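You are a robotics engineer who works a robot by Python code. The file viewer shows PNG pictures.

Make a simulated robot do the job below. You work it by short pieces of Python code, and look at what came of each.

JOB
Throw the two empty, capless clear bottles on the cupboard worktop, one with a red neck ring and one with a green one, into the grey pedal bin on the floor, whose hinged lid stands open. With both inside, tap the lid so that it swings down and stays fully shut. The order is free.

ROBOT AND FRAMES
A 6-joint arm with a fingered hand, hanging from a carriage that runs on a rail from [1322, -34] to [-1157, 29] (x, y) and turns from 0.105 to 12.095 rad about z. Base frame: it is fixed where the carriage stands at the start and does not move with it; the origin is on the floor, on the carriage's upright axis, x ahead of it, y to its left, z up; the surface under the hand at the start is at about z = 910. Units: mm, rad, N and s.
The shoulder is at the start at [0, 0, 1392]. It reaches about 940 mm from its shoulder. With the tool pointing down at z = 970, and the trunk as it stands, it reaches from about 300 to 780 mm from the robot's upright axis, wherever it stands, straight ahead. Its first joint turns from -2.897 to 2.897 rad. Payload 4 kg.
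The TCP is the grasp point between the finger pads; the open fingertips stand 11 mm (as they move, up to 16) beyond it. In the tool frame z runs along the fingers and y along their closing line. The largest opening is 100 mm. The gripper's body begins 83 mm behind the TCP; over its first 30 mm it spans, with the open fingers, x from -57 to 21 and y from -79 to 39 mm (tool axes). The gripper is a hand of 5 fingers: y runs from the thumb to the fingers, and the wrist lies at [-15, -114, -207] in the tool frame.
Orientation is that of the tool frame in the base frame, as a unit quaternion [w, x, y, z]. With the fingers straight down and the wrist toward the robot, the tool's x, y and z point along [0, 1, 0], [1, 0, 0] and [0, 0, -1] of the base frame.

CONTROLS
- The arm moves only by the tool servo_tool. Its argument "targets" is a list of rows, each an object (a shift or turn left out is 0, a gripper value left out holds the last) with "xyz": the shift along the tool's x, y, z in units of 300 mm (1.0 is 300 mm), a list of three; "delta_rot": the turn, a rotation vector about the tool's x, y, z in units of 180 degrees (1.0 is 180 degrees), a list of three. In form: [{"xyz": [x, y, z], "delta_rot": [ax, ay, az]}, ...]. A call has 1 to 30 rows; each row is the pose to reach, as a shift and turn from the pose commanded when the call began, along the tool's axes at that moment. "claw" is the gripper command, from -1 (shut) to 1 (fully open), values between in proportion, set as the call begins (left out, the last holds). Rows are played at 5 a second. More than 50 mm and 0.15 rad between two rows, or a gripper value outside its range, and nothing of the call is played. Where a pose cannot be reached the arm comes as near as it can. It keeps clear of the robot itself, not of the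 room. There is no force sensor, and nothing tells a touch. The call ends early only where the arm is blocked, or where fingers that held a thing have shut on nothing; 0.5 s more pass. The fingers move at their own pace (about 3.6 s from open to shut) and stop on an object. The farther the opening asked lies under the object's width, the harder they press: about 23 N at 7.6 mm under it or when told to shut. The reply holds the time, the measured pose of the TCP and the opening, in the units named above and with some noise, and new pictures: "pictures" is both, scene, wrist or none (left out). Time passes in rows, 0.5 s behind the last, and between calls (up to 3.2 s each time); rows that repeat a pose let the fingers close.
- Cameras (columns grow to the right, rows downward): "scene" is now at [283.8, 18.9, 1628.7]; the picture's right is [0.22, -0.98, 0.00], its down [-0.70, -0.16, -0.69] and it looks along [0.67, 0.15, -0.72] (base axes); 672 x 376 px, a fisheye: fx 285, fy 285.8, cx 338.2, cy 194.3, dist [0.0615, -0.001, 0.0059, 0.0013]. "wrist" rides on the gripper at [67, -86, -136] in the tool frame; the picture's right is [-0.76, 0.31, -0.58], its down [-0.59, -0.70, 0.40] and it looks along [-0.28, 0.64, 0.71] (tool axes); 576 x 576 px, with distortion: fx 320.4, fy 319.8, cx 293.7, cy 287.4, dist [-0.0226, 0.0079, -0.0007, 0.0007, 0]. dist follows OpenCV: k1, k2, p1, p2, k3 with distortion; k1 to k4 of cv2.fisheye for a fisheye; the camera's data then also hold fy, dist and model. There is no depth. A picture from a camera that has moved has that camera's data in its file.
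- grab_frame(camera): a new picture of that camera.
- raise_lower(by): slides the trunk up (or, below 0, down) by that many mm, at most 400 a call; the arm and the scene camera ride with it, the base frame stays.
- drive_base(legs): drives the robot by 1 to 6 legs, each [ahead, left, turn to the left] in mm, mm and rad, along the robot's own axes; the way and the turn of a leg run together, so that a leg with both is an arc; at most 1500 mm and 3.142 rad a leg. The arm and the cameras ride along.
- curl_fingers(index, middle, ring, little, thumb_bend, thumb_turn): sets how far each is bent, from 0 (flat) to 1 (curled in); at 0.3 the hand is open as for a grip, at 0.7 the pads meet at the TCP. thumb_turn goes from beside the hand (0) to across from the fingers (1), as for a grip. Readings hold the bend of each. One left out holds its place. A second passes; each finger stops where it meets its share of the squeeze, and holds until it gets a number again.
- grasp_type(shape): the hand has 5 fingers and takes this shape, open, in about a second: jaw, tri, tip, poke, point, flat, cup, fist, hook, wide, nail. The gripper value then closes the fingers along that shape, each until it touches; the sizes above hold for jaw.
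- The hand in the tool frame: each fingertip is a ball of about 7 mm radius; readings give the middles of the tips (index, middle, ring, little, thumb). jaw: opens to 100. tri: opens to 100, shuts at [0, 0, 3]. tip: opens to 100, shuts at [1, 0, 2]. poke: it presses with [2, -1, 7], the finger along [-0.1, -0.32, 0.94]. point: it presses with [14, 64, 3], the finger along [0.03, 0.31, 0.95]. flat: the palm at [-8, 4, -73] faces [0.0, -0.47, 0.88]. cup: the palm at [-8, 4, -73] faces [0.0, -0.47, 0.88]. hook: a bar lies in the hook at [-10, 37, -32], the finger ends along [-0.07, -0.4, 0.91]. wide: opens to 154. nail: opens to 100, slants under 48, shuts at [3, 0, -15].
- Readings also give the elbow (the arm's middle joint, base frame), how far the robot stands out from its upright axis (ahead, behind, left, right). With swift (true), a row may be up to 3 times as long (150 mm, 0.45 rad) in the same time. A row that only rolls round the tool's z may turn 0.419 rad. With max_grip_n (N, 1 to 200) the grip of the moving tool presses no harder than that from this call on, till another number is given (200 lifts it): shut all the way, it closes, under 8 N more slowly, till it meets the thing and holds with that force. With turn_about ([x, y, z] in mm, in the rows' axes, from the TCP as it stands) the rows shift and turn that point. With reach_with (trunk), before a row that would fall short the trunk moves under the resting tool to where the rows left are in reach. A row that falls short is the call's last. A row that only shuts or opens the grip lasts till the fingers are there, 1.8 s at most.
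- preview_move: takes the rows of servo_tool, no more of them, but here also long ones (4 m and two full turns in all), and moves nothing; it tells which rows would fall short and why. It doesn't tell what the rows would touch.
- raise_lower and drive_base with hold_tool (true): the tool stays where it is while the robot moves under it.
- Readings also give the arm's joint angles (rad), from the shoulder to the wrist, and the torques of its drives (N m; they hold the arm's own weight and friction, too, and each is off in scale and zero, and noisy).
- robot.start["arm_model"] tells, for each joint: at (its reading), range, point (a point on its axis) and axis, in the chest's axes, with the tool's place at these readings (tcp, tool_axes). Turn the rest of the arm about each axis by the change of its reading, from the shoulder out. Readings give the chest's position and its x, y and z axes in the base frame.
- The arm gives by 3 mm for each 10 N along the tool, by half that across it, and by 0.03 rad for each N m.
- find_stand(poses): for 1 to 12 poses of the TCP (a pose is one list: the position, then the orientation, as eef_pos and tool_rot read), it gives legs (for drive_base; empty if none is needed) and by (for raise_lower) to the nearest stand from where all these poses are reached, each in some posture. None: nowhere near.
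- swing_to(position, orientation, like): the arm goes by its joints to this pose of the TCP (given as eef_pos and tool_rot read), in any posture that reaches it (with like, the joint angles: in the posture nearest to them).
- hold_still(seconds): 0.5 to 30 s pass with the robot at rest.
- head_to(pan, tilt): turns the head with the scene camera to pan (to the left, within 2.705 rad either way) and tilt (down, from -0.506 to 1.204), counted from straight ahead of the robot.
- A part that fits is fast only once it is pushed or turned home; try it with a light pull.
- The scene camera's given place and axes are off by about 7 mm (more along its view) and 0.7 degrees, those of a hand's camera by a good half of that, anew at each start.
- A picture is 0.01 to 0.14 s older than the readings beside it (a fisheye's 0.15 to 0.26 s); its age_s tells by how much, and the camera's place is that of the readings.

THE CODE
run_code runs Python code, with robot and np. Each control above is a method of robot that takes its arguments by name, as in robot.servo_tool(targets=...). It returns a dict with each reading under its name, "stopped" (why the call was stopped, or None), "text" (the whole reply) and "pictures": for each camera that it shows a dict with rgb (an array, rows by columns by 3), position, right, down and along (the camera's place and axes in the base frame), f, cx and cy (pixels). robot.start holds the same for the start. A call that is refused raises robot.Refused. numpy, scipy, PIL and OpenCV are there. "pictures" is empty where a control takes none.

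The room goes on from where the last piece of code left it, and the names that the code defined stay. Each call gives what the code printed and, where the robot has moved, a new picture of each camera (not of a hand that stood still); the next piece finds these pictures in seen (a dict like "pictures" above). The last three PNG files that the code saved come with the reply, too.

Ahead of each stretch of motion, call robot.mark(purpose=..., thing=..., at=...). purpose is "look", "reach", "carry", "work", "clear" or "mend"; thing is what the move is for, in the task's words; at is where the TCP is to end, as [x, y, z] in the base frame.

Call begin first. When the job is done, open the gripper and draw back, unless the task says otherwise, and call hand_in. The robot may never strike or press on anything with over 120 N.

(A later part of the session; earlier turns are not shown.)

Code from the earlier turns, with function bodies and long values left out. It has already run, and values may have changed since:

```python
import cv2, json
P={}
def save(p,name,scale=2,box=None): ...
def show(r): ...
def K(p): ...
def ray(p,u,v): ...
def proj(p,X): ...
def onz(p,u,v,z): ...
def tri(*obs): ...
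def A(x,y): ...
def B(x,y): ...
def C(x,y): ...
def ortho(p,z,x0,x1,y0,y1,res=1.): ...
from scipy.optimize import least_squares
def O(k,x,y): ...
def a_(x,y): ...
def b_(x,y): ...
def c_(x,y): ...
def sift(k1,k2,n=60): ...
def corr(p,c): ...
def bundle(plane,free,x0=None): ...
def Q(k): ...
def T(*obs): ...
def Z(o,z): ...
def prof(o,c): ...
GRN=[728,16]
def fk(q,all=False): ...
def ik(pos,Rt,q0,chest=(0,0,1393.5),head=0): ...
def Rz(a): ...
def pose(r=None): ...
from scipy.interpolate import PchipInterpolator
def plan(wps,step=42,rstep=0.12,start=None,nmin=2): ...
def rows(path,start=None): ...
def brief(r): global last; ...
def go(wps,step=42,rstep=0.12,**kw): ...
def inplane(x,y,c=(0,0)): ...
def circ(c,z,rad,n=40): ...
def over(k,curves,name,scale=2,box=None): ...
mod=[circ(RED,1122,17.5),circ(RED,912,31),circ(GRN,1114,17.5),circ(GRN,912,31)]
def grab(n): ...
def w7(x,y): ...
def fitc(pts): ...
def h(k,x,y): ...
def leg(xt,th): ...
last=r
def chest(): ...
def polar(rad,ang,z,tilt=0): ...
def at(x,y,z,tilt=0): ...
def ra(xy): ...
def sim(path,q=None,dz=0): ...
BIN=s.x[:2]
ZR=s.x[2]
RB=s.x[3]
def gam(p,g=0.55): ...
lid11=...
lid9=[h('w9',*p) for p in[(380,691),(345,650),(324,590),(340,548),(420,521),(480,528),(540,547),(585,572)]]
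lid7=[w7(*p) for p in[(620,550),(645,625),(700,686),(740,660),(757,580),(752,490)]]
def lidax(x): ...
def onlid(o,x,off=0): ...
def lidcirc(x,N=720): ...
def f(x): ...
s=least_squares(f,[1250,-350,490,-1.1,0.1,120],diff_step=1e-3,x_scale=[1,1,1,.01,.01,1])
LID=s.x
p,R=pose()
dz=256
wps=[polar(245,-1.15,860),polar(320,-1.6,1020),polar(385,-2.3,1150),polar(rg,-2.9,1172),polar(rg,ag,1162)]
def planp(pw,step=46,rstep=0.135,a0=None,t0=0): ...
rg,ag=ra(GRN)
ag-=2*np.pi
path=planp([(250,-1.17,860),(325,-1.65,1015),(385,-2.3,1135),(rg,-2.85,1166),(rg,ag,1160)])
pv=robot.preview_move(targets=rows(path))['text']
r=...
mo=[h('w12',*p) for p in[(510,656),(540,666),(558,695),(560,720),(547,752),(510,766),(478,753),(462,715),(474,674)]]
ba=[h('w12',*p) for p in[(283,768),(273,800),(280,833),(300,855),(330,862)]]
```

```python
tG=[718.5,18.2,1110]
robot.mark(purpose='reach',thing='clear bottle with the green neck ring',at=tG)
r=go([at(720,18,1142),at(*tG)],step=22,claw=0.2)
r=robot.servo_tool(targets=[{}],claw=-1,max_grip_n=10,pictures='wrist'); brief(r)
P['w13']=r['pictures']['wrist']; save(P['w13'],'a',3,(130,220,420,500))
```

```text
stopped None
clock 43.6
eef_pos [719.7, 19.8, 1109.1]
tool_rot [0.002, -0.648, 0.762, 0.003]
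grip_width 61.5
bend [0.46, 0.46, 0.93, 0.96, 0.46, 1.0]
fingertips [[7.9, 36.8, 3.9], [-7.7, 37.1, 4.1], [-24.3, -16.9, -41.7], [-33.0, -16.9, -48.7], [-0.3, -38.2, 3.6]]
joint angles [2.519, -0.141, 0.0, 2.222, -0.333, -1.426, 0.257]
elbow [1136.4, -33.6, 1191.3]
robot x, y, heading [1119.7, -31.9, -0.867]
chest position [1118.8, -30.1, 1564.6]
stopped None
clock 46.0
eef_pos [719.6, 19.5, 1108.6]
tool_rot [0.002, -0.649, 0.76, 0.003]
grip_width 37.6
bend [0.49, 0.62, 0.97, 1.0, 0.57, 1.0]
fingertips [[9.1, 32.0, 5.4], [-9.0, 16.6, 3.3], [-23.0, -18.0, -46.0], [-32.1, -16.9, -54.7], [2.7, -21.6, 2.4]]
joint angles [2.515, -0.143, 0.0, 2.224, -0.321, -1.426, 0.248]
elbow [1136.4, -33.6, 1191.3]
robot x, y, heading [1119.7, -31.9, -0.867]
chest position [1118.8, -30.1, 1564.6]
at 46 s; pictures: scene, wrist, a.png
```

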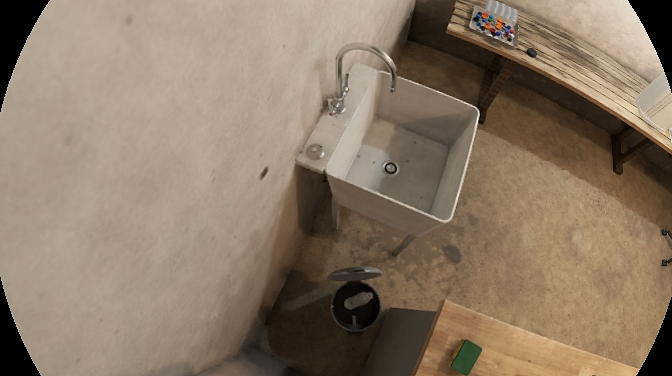

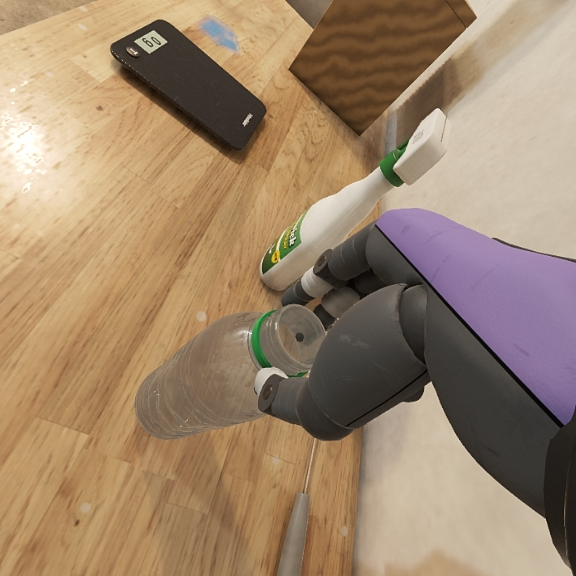

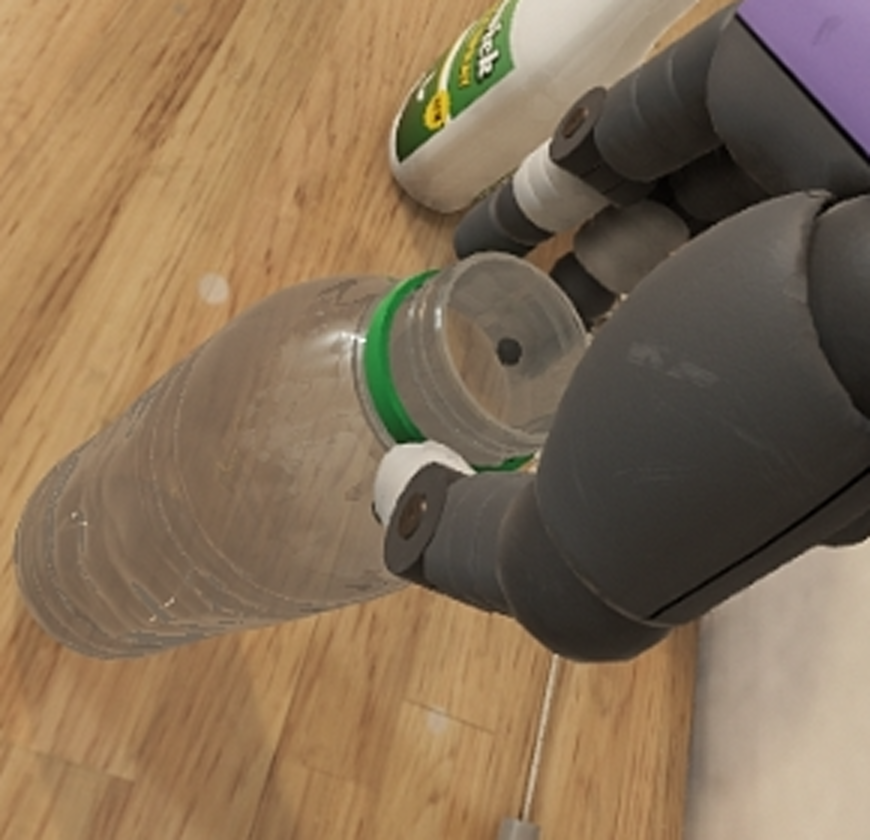

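```python
r=robot.grab_frame(camera='wrist'); print(r['text']); P['w13']=r['pictures']['wrist']; save(P['w13'],'a',5,(220,230,400,430))
```

```text
taken
at 46 s; pictures: a.png
```

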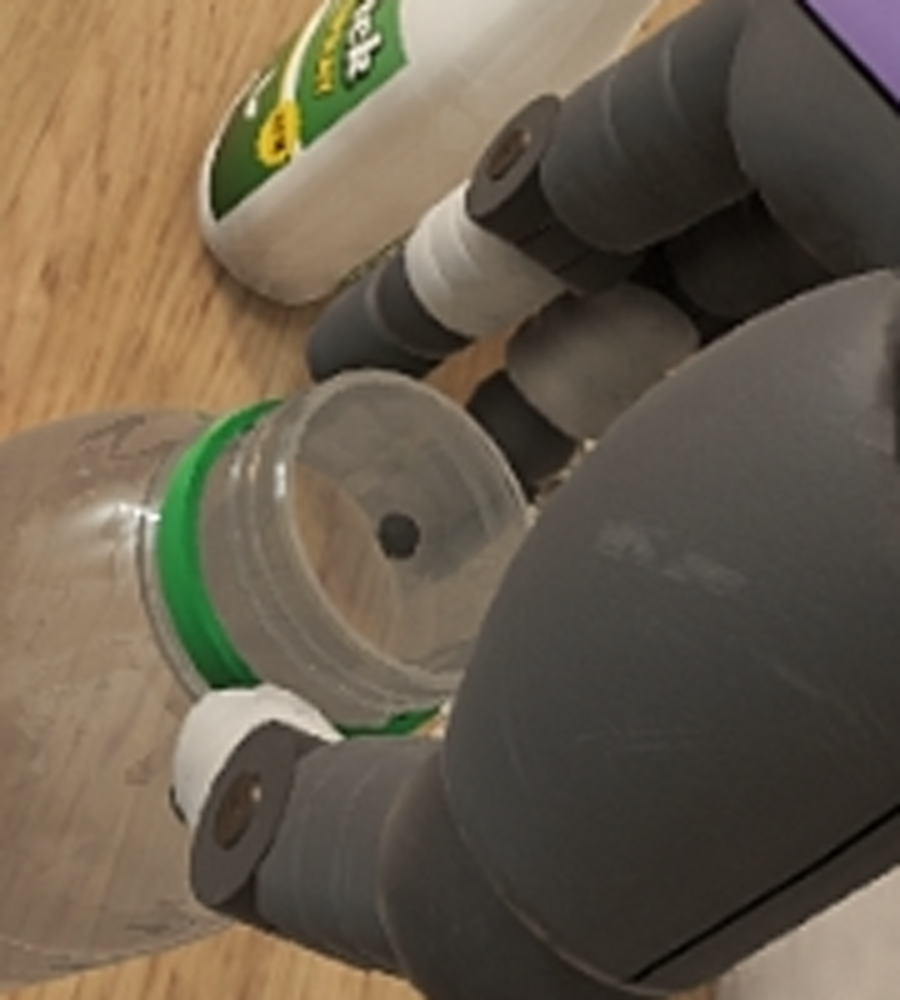

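```python
r=robot.curl_fingers(index=0.7); brief(r)
P['w14']=robot.grab_frame(camera='wrist')['pictures']['wrist']; save(P['w14'],'a',5,(220,230,400,430))
```

```text
stopped None
clock 47.0
eef_pos [719.6, 19.4, 1108.7]
tool_rot [0.002, -0.649, 0.76, 0.003]
grip_width 31.9
bend [0.55, 0.62, 0.99, 1.0, 0.57, 1.0]
fingertips [[8.5, 24.4, 4.8], [-8.2, 16.2, 4.4], [-22.8, -18.9, -50.4], [-32.1, -19.0, -59.5], [1.7, -23.3, 2.0]]
joint angles [2.515, -0.143, 0.0, 2.224, -0.321, -1.426, 0.248]
elbow [1136.4, -33.6, 1191.3]
robot x, y, heading [1119.7, -31.9, -0.867]
chest position [1118.8, -30.0, 1564.6]
at 47 s; pictures: scene, wrist, a.png
```

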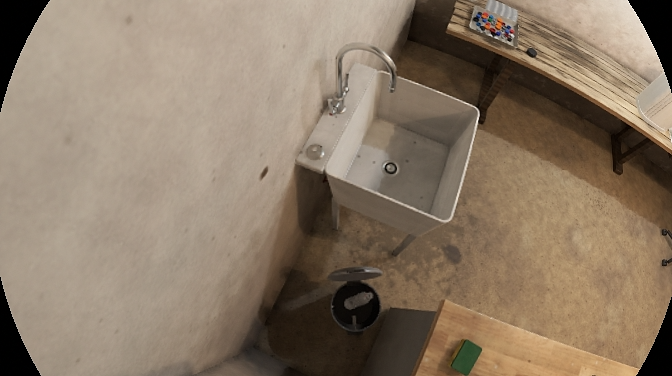

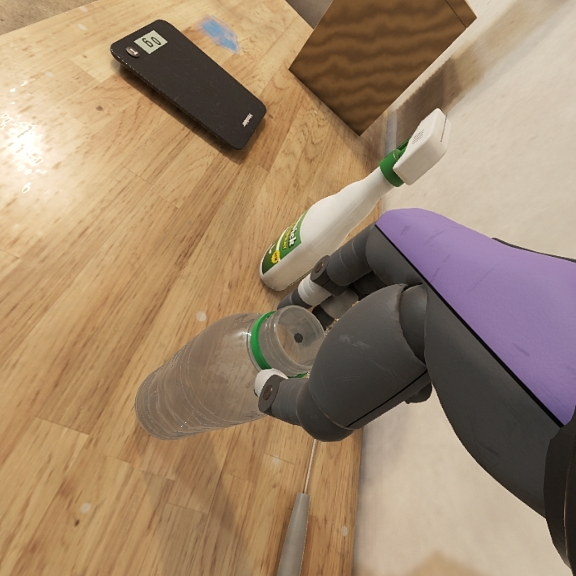

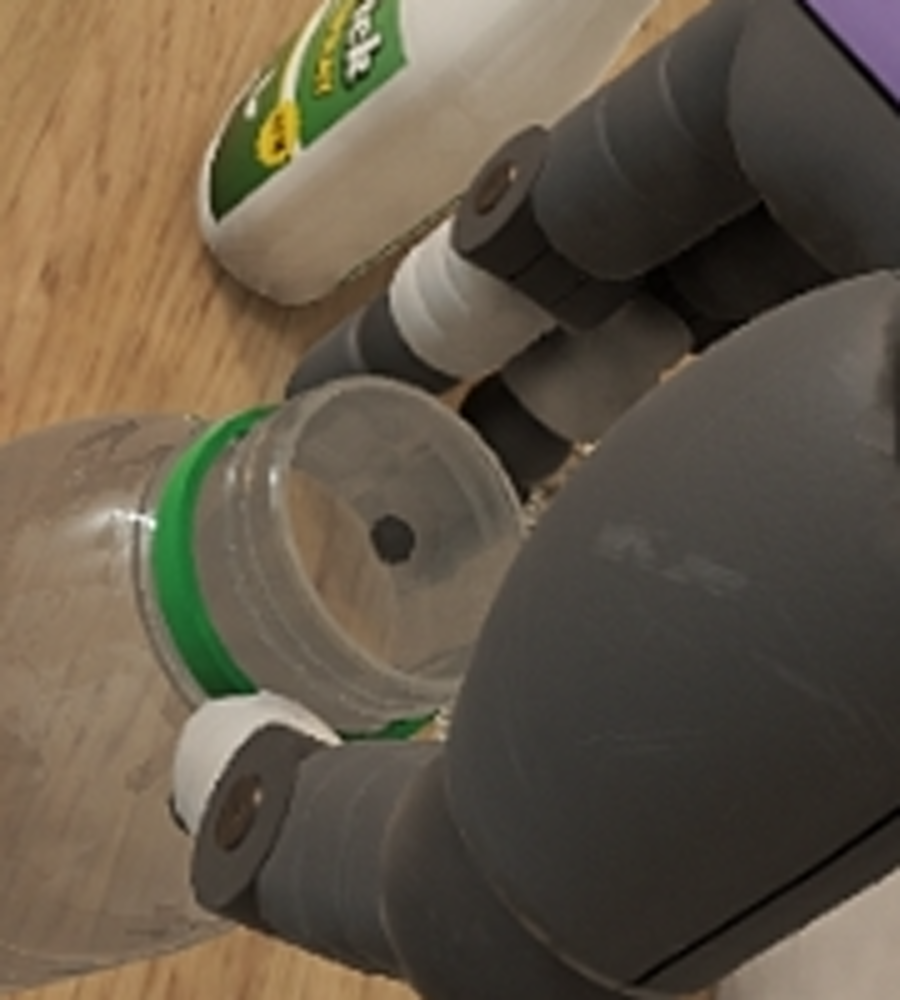

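```python
r=robot.hold_still(seconds=0.6); brief(r)
P['w14']=robot.grab_frame(camera='wrist')['pictures']['wrist']; save(P['w14'],'a',5,(220,230,400,430))
```

```text
stopped None
clock 47.5
eef_pos [719.6, 19.4, 1108.7]
tool_rot [0.002, -0.649, 0.76, 0.003]
grip_width 31.6
bend [0.55, 0.62, 0.99, 1.0, 0.57, 1.0]
fingertips [[8.5, 24.4, 4.8], [-8.2, 16.2, 4.4], [-22.8, -18.9, -50.4], [-32.1, -19.0, -59.5], [1.7, -23.3, 2.0]]
joint angles [2.515, -0.141, 0.0, 2.224, -0.321, -1.426, 0.248]
elbow [1136.4, -33.6, 1191.3]
robot x, y, heading [1119.7, -31.9, -0.867]
chest position [1118.8, -30.0, 1564.6]
at 48 s; pictures: scene, wrist, a.png
```

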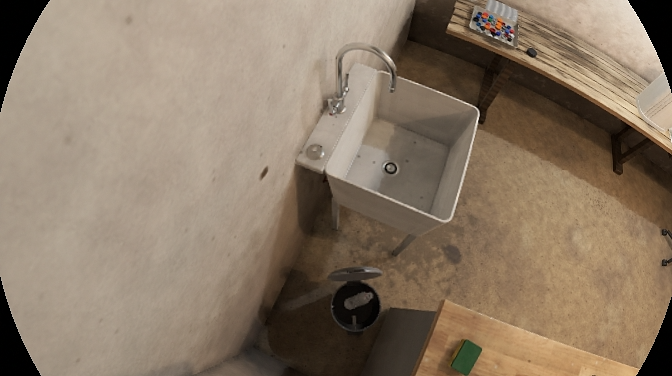

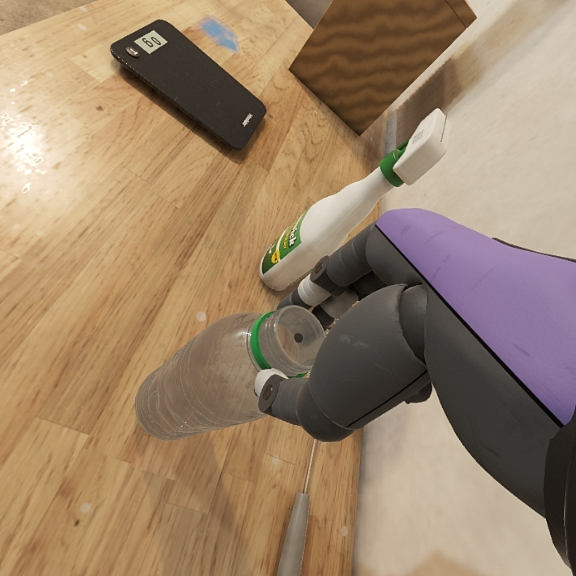

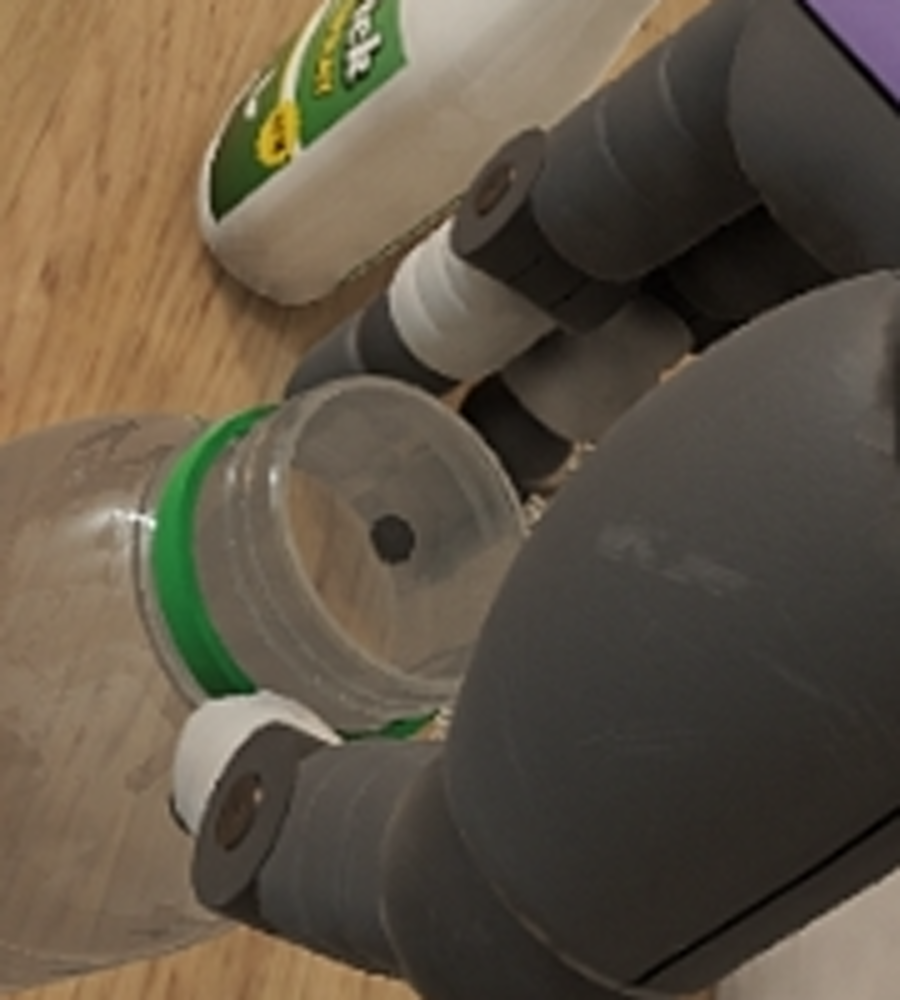

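```python
def e(k,x,y,s,b): return (k,b[0]+(x+.5)/s-.5,b[1]+(y+.5)/s-.5)
mg=[e('w14',*p,5,(220,230)) for p in[(290,400),(360,376),(440,398),(500,460),(524,520),(430,690),(360,670),(300,595),(272,490)]]
mr=[e('w5',*p,3,(130,220)) for p in[(435,293),(490,276),(545,297),(580,345),(500,470),(450,445),(415,385),(412,335)]]
p,R=pose()
for z in(1118,1121,1124,1127):
    c,_=fitc([Z(o,z) for o in mg]); print('green',z,c,(R.T@(np.r_[c[:2],z]-p)).round(1))
p5,R5=pose({'eef_pos':[667.0,-193.8,1112.3],'tool_rot':[-0.001,0.807,0.591,0.002]})
for z in(1118,1121,1124):
    c,_=fitc([Z(o,z) for o in mr]); print('red',z,c,(R5.T@(np.r_[c[:2],z]-p5)).round(1))
save(gam(P['w14'],0.7),'a',8,(250,240,380,370));save(gam(P['w6'],0.7),'b',8,(250,240,380,370))
```

```text
green 1118 [713.6  19.4  17.1] [ 0.9  5.9 -9.3]
green 1121 [715.5  17.5  16.7] [  2.4   3.8 -12.3]
green 1124 [717.4  15.7  16.3] [  3.9   1.6 -15.3]
green 1127 [719.4  13.8  15.9] [  5.4  -0.6 -18.3]
red 1118 [ 669.2 -193.9   18.6] [ 0.6  2.1 -5.7]
red 1121 [ 667.7 -191.8   18.2] [ 2.2  0.1 -8.7]
red 1124 [ 666.2 -189.7   17.8] [  3.7  -2.  -11.7]
at 48 s; pictures: a.png, b.png
```

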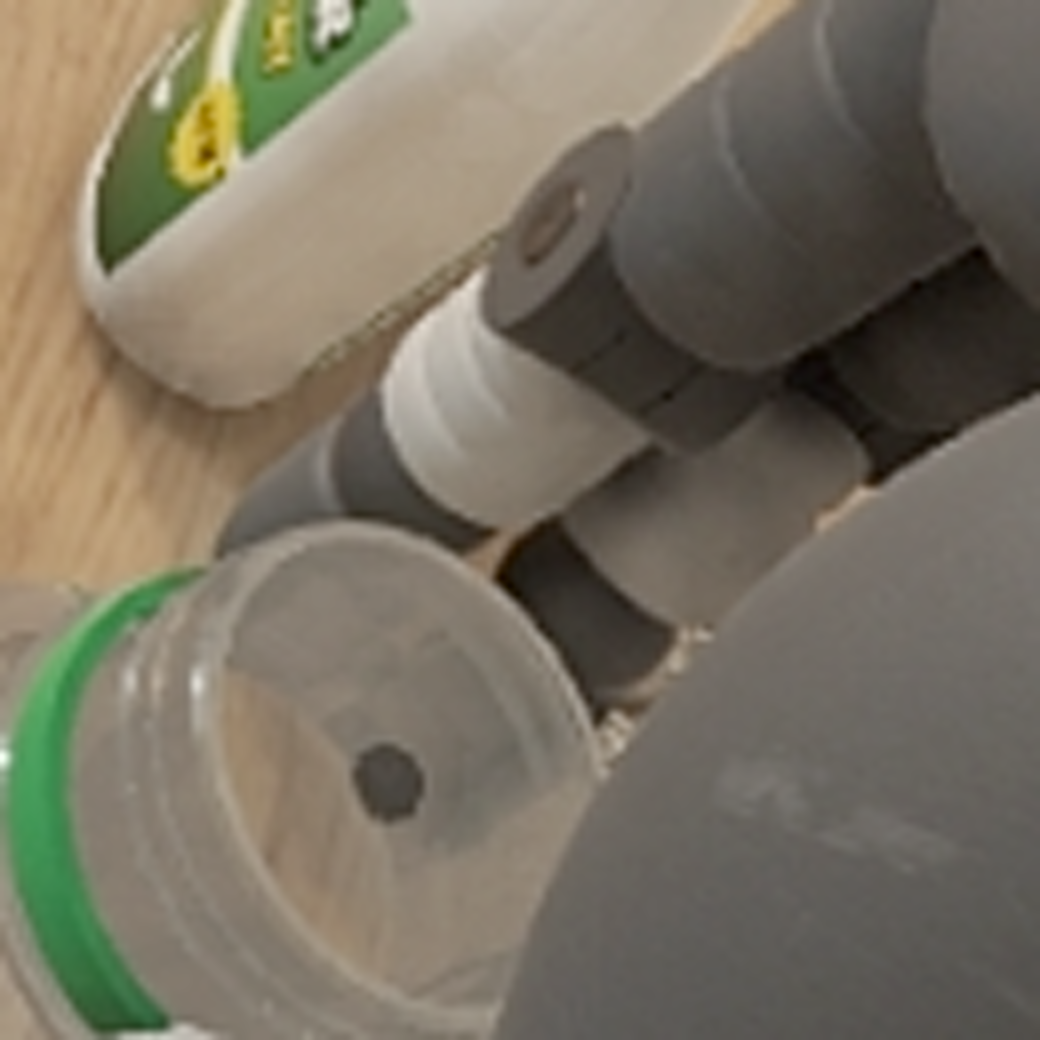

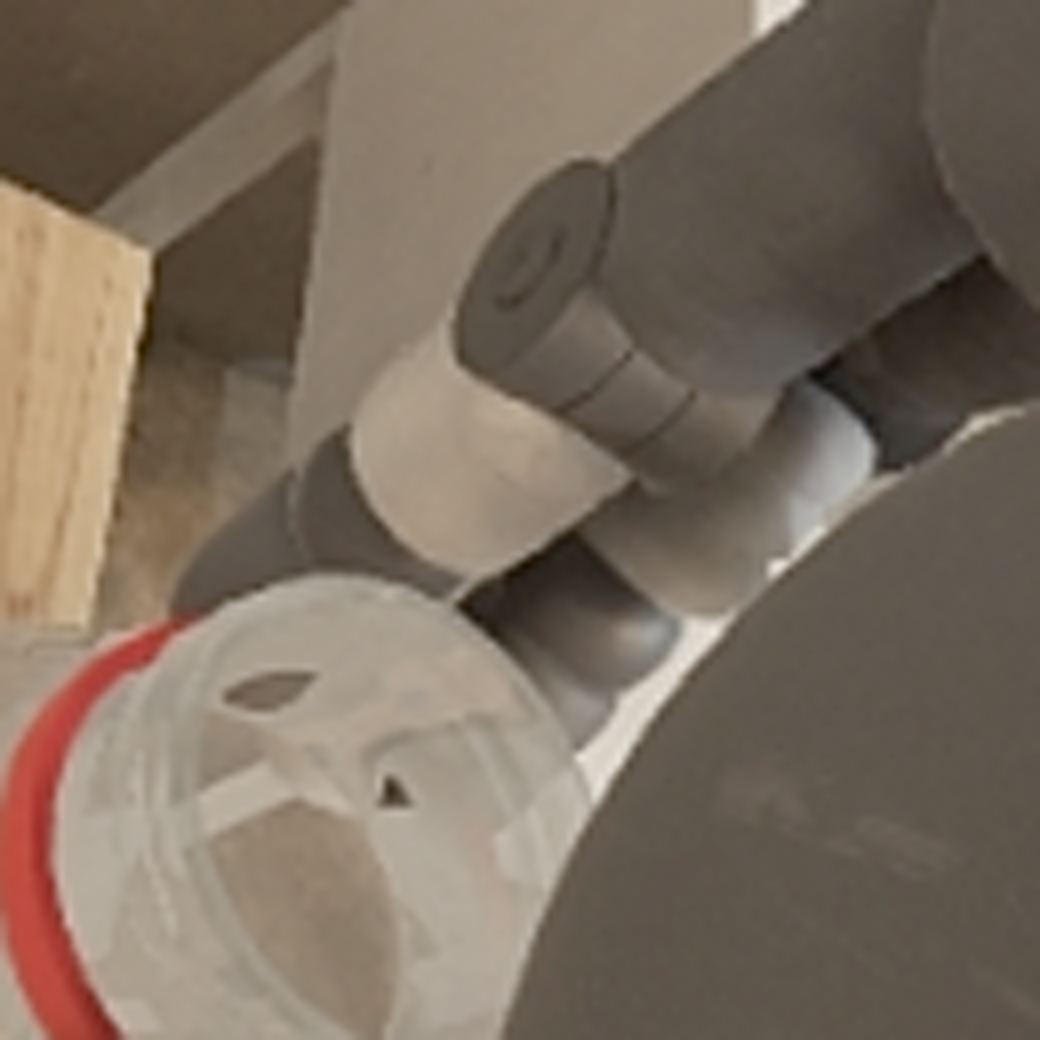

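```python
robot.mark(purpose='carry',thing='clear bottle with the green neck ring',at=[1140,-222,400])
r=go([at(719.6,19.4,1140),at(718,8,1178)],step=20)
P['w15']=robot.grab_frame(camera='wrist')['pictures']['wrist']; save(P['w15'],'a',3,(110,220,420,500))
print('lever',Z(h('w11',245,965),20),Z(h('w11',197,1050),20),'red base',Z(e('s12',265,400,8,(315,255)),40))
```

```text
stopped None
clock 49.1
eef_pos [715.8, 7.4, 1178.3]
tool_rot [-0.001, -0.658, 0.753, 0.002]
grip_width 31.3
bend [0.55, 0.62, 0.99, 1.0, 0.57, 1.0]
fingertips [[8.5, 24.4, 4.8], [-9.1, 17.2, 4.3], [-22.8, -18.9, -50.4], [-32.1, -19.0, -59.5], [1.0, -21.7, 1.6]]
joint angles [2.405, -0.045, 0.0, 2.356, -0.037, -1.662, 0.037]
elbow [1100.0, -25.0, 1190.7]
robot x, y, heading [1119.7, -31.9, -0.867]
chest position [1118.8, -30.1, 1564.6]
lever [1159.2 -183.1   20. ] [1133.8 -135.8   20. ] red base [1217.1 -222.9   40. ]
at 49 s; pictures: scene, wrist, a.png
```

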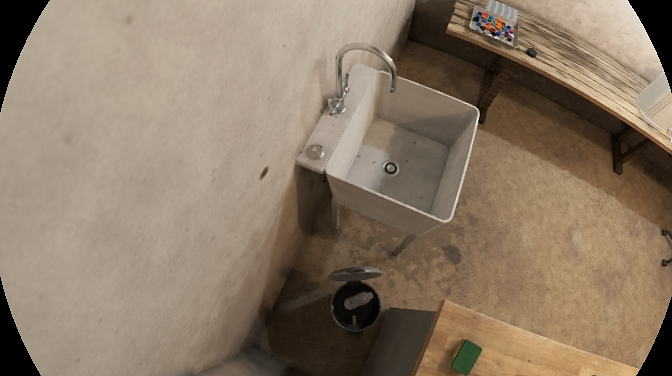

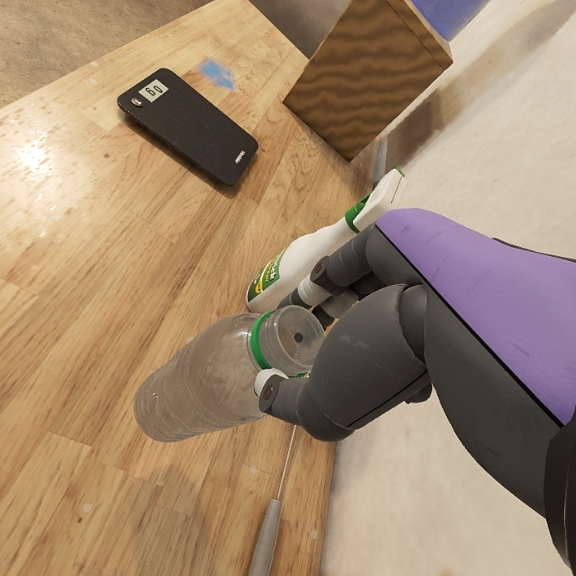

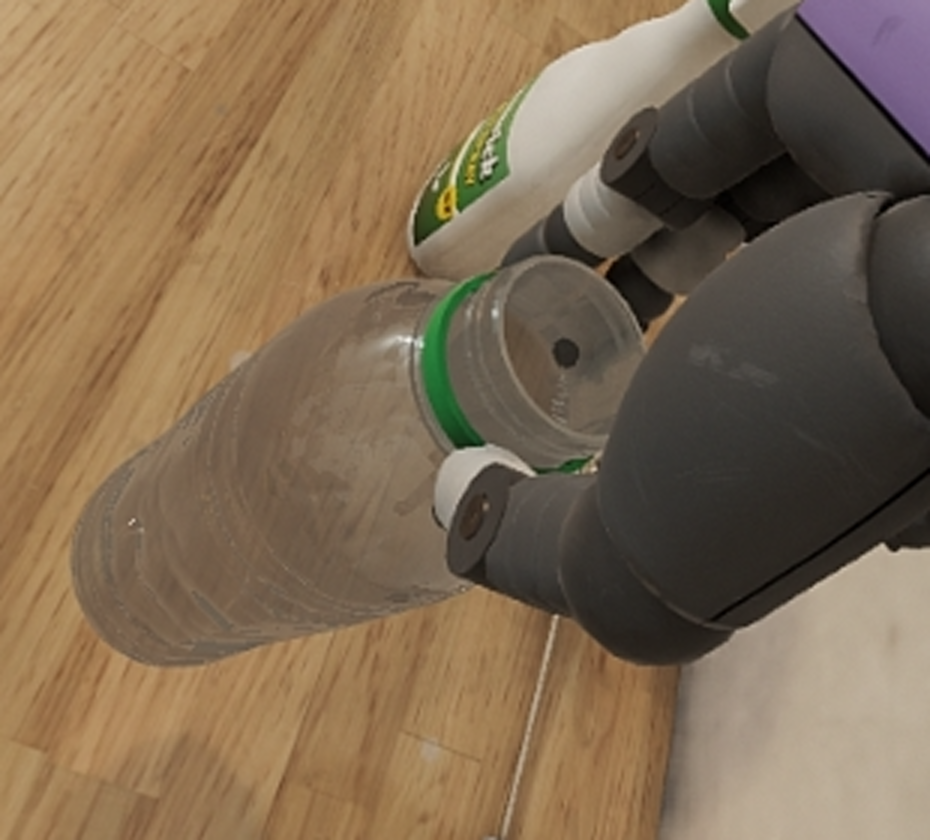

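```python
p,R=pose()
bb=[e('w15',*q_,3,(110,220)) for q_ in[(95,490),(72,555),(85,615),(120,652),(170,666)]]
c,_=fitc([Z(o,p[2]-192) for o in bb]); boff=R.T@(np.r_[c[:2],p[2]-192]-p); print('bottom offset',c,boff)
d2=np.array([1139,-232.]); d2=d2-(at(*d2,0)[1]@np.r_[np.clip(boff[:2],-12,12),0])[:2]; r2,a2=ra(d2); print(d2,r2,a2)
path=planp([(410,-2.7,1184),(415,-2.1,1182),(400,-1.75,1150),(340,-1.52,1030),(260,a2,890),(r2+5,a2,790),(r2,a2,730)],step=44,rstep=0.12)
sim(path); pv=robot.preview_move(targets=rows(path))['text']; print(len(path),pv)
if pv.startswith('every row') and len(path)<=30:
    r=robot.servo_tool(targets=rows(path)); brief(r); grab(16); save(gam(P['w16'],.7),'a',2); over('s16',[circ(BIN,ZR,RB)],'b',8,(315,255,395,345))
```

```text
bottom offset [715.7   4.7  34.4] [  2.905  -1.094 191.994]
[1136.124 -233.168] 203.8058010569921 -1.4856918040145564
[ 714.  -12. 1179.] [ 2.36 -0.04  2.35 -0.   -1.67  0.  ] 0.0 elbow [1095.  -28. 1192.] wrist [ 829.   -6. 1386.]
[ 713.  -55. 1181.] [ 2.25 -0.03  2.35 -0.   -1.67  0.  ] 0.0 elbow [1093.  -31. 1192.] wrist [ 827.  -37. 1388.]
[ 717.  -98. 1182.] [ 2.14 -0.03  2.35 -0.   -1.68  0.  ] 0.0 elbow [1091.  -34. 1193.] wrist [ 828.  -68. 1389.]
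[ 725. -140. 1183.] [ 2.04 -0.02  2.35 -0.   -1.68  0.  ] 0.0 elbow [1090.  -37. 1193.] wrist [ 833.  -99. 1390.]
[ 738. -181. 1184.] [ 1.93 -0.02  2.35 -0.   -1.68  0.  ] 0.0 elbow [1090.  -40. 1193.] wrist [ 841. -129. 1391.]
[ 755. -220. 1184.] [ 1.83 -0.01  2.34 -0.   -1.68  0.  ] 0.0 elbow [1090.  -44. 1193.] wrist [ 852. -158. 1391.]
[ 776. -258. 1184.] [ 1.72 -0.01  2.34 -0.   -1.68  0.  ] 0.0 elbow [1091.  -47. 1193.] wrist [ 866. -185. 1391.]
[ 801. -293. 1184.] [ 1.62 -0.01  2.34 -0.   -1.68  0.  ] 0.0 elbow [1092.  -51. 1193.] wrist [ 882. -212. 1391.]
[ 829. -325. 1183.] [ 1.52 -0.01  2.33 -0.   -1.68  0.  ] 0.0 elbow [1094.  -54. 1193.] wrist [ 902. -236. 1390.]
[ 861. -355. 1183.] [ 1.41 -0.01  2.33 -0.   -1.68  0.  ] 0.0 elbow [1096.  -57. 1193.] wrist [ 924. -258. 1390.]
[ 896. -380. 1182.] [ 1.31 -0.01  2.33 -0.   -1.68  0.  ] 0.0 elbow [1099.  -59. 1193.] wrist [ 948. -277. 1389.]
[ 933. -401. 1180.] [ 1.2  -0.01  2.33 -0.   -1.67  0.  ] 0.0 elbow [1103.  -59. 1193.] wrist [ 975. -293. 1387.]
[ 973. -415. 1174.] [ 1.1  -0.03  2.32 -0.   -1.65  0.  ] 0.0 elbow [1109.  -54. 1192.] wrist [1004. -304. 1380.]
[1014. -422. 1163.] [ 1.   -0.06  2.32 -0.   -1.61  0.  ] 0.0 elbow [1115.  -43. 1192.] wrist [1033. -309. 1370.]
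[1054. -423. 1147.] [ 0.91 -0.11  2.31 -0.   -1.55  0.  ] 0.0 elbow [1119.  -27. 1192.] wrist [1062. -308. 1354.]
[1087. -415. 1121.] [ 0.83 -0.18  2.29 -0.   -1.46  0.  ] 0.0 elbow [1122.   -1. 1193.] wrist [1086. -300. 1328.]
[1112. -400. 1089.] [ 0.76 -0.26  2.25  0.   -1.35 -0.  ] 0.0 elbow [1122.   28. 1196.] wrist [1104. -286. 1296.]
[1130. -383. 1054.] [ 0.71 -0.33  2.2   0.   -1.22 -0.  ] 0.0 elbow [1120.   56. 1202.] wrist [1116. -268. 1261.]
[1138. -363. 1017.] [ 0.69 -0.4   2.14  0.   -1.09  0.  ] 0.0 elbow [1118.   81. 1208.] wrist [1121. -249. 1224.]
[1141. -341.  980.] [ 0.68 -0.46  2.06  0.   -0.95  0.  ] 0.0 elbow [1116.  101. 1215.] wrist [1123. -227. 1187.]
[1142. -319.  943.] [ 0.68 -0.5   1.97  0.   -0.82  0.  ] 0.0 elbow [1115.  116. 1221.] wrist [1124. -206. 1150.]
[1142. -298.  906.] [ 0.67 -0.53  1.87  0.   -0.69  0.  ] 0.0 elbow [1114.  126. 1226.] wrist [1123. -184. 1113.]
[1140. -276.  869.] [ 0.68 -0.54  1.75  0.   -0.56  0.  ] 0.0 elbow [1115.  130. 1228.] wrist [1122. -163. 1075.]
[1138. -254.  832.] [ 0.69 -0.55  1.62  0.   -0.43  0.  ] 0.0 elbow [1116.  131. 1228.] wrist [1121. -140. 1039.]
[1137. -238.  792.] [ 0.69 -0.51  1.45  0.   -0.3   0.  ] 0.0 elbow [1117.  118. 1222.] wrist [1120. -124.  999.]
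[1136. -234.  749.] [ 0.69 -0.43  1.23  0.   -0.16  0.  ] 0.0 elbow [1117.   90. 1211.] wrist [1120. -120.  956.]
[1136. -233.  730.] [ 0.69 -0.38  1.11  0.   -0.09  0.  ] 0.0 elbow [1118.   72. 1206.] wrist [1120. -119.  937.]
27 every row is in reach
fingertips at the last pose, as now bent (base frame): [[1146.0, -257.0, 726.0], [1130.0, -250.0, 727.0], [1114.0, -214.0, 781.0], [1105.0, -215.0, 790.0], [1138.0, -211.0, 729.0]]
stopped None
clock 55.1
eef_pos [1136.7, -235.3, 731.6]
tool_rot [0.001, 1.0, 0.004, 0.002]
grip_width 31.3
bend [0.55, 0.62, 0.99, 1.0, 0.57, 1.0]
fingertips [[8.5, 24.4, 4.8], [-9.1, 17.2, 4.3], [-22.8, -18.9, -50.4], [-32.1, -19.0, -59.5], [1.0, -21.7, 1.6]]
joint angles [0.644, -0.38, 0.0, 1.122, 0.028, -0.093, 0.038]
elbow [1110.5, 73.7, 1204.2]
robot x, y, heading [1119.7, -31.8, -0.867]
chest position [1118.8, -30.1, 1564.6]
at 55 s; pictures: scene, wrist, a.png, b.png
```

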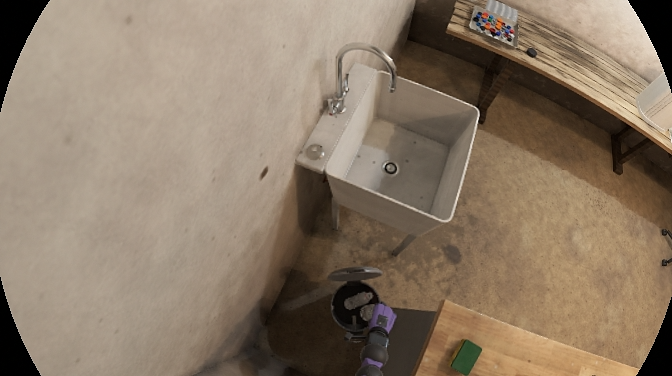

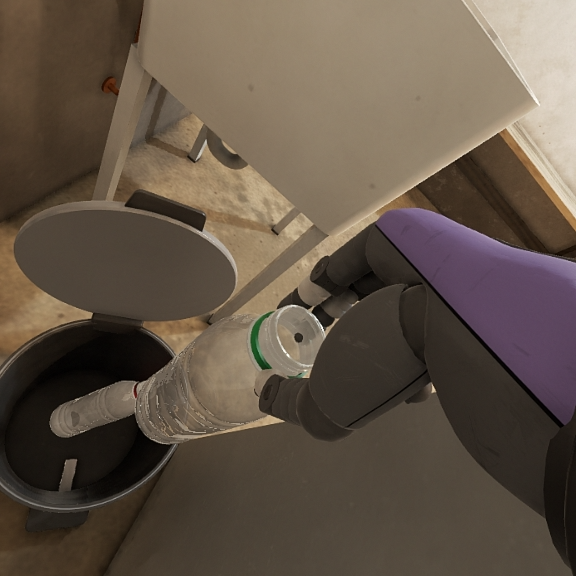

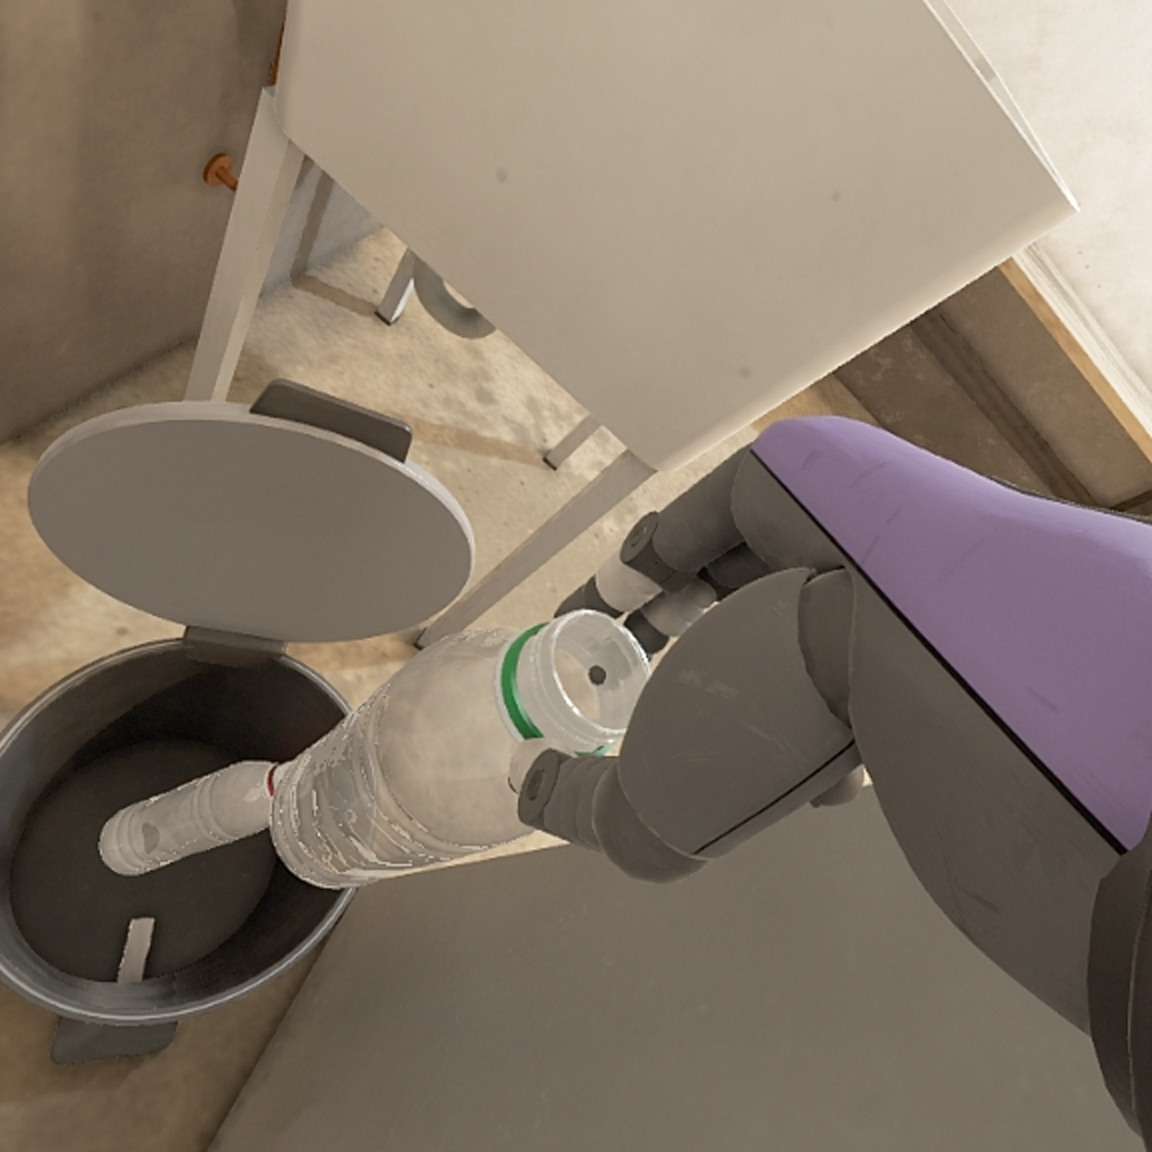

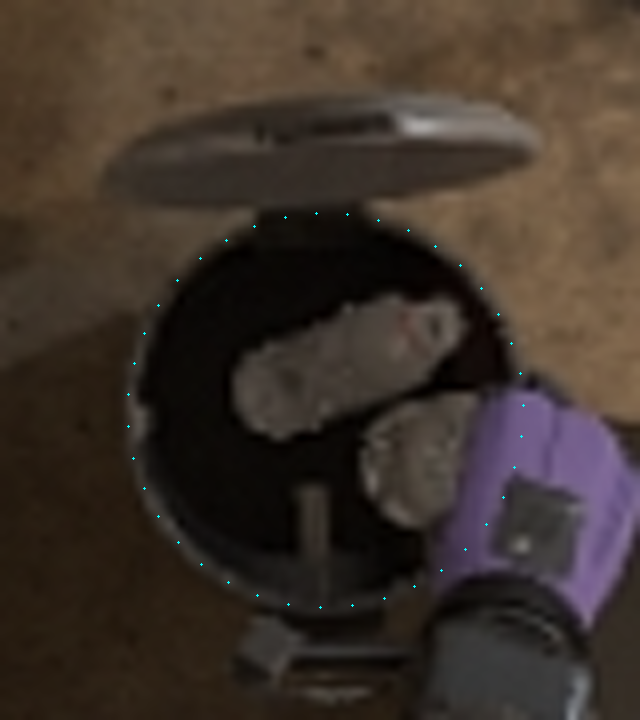

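```python
c,_=fitc([Z(h('w16',*p),ZR) for p in[(180,637),(100,660),(40,702),(3,745),(30,1002),(120,1025),(210,1012),(290,968),(345,905),(300,664),(345,700)]]); print(c)
p,R=pose(); bxy=(p+R@boff)[:2]; gap=c[2]-6-np.linalg.norm(bxy-c[:2])-34; print('gap to wall',gap)
if gap>12:
    r=robot.raise_lower(by=-280); brief(r)
    P['w17']=robot.grab_frame(camera='wrist')['pictures']['wrist']; save(gam(P['w17'],.7),'a',1)
    if r['stopped'] is None:
        robot.mark(purpose='clear',thing='clear bottle with the green neck ring',at=r['eef_pos'])
        r=robot.servo_tool(targets=[{}],claw=0.4); brief(r)
        grab(18); save(gam(P['w18'],.6),'b',2); save(gam(P['s18'],.6),'c',6,(305,245,415,355))
```

```text
[1185.  -234.8  117.9]
gap to wall 33.26523978045613
stopped None
clock 59.1
eef_pos [1137.1, -234.8, 452.3]
tool_rot [0.0, 1.0, 0.004, 0.001]
grip_width 31.3
bend [0.55, 0.62, 0.99, 1.0, 0.57, 1.0]
fingertips [[8.5, 24.4, 4.8], [-9.1, 17.2, 4.3], [-22.8, -18.9, -50.4], [-32.1, -19.0, -59.5], [1.0, -21.7, 1.6]]
joint angles [0.651, -0.382, 0.0, 1.126, 0.024, -0.096, 0.033]
elbow [1111.7, 74.9, 925.6]
robot x, y, heading [1119.7, -31.9, -0.867]
chest position [1118.1, -28.7, 1283.6]
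stopped None
clock 60.8
eef_pos [1137.0, -234.9, 452.0]
tool_rot [0.0, 1.0, 0.004, 0.001]
grip_width 71.5
bend [0.42, 0.42, 0.94, 0.96, 0.41, 0.99]
fingertips [[9.1, 41.3, 3.9], [-9.1, 41.9, 4.4], [-23.0, -17.6, -40.2], [-32.7, -16.5, -50.9], [0.6, -43.6, 3.6]]
joint angles [0.651, -0.382, 0.0, 1.124, 0.024, -0.094, 0.033]
elbow [1111.8, 74.9, 925.4]
robot x, y, heading [1119.7, -31.9, -0.867]
chest position [1118.1, -28.8, 1283.6]
at 61 s; pictures: scene, wrist, a.png, b.png, c.png
```

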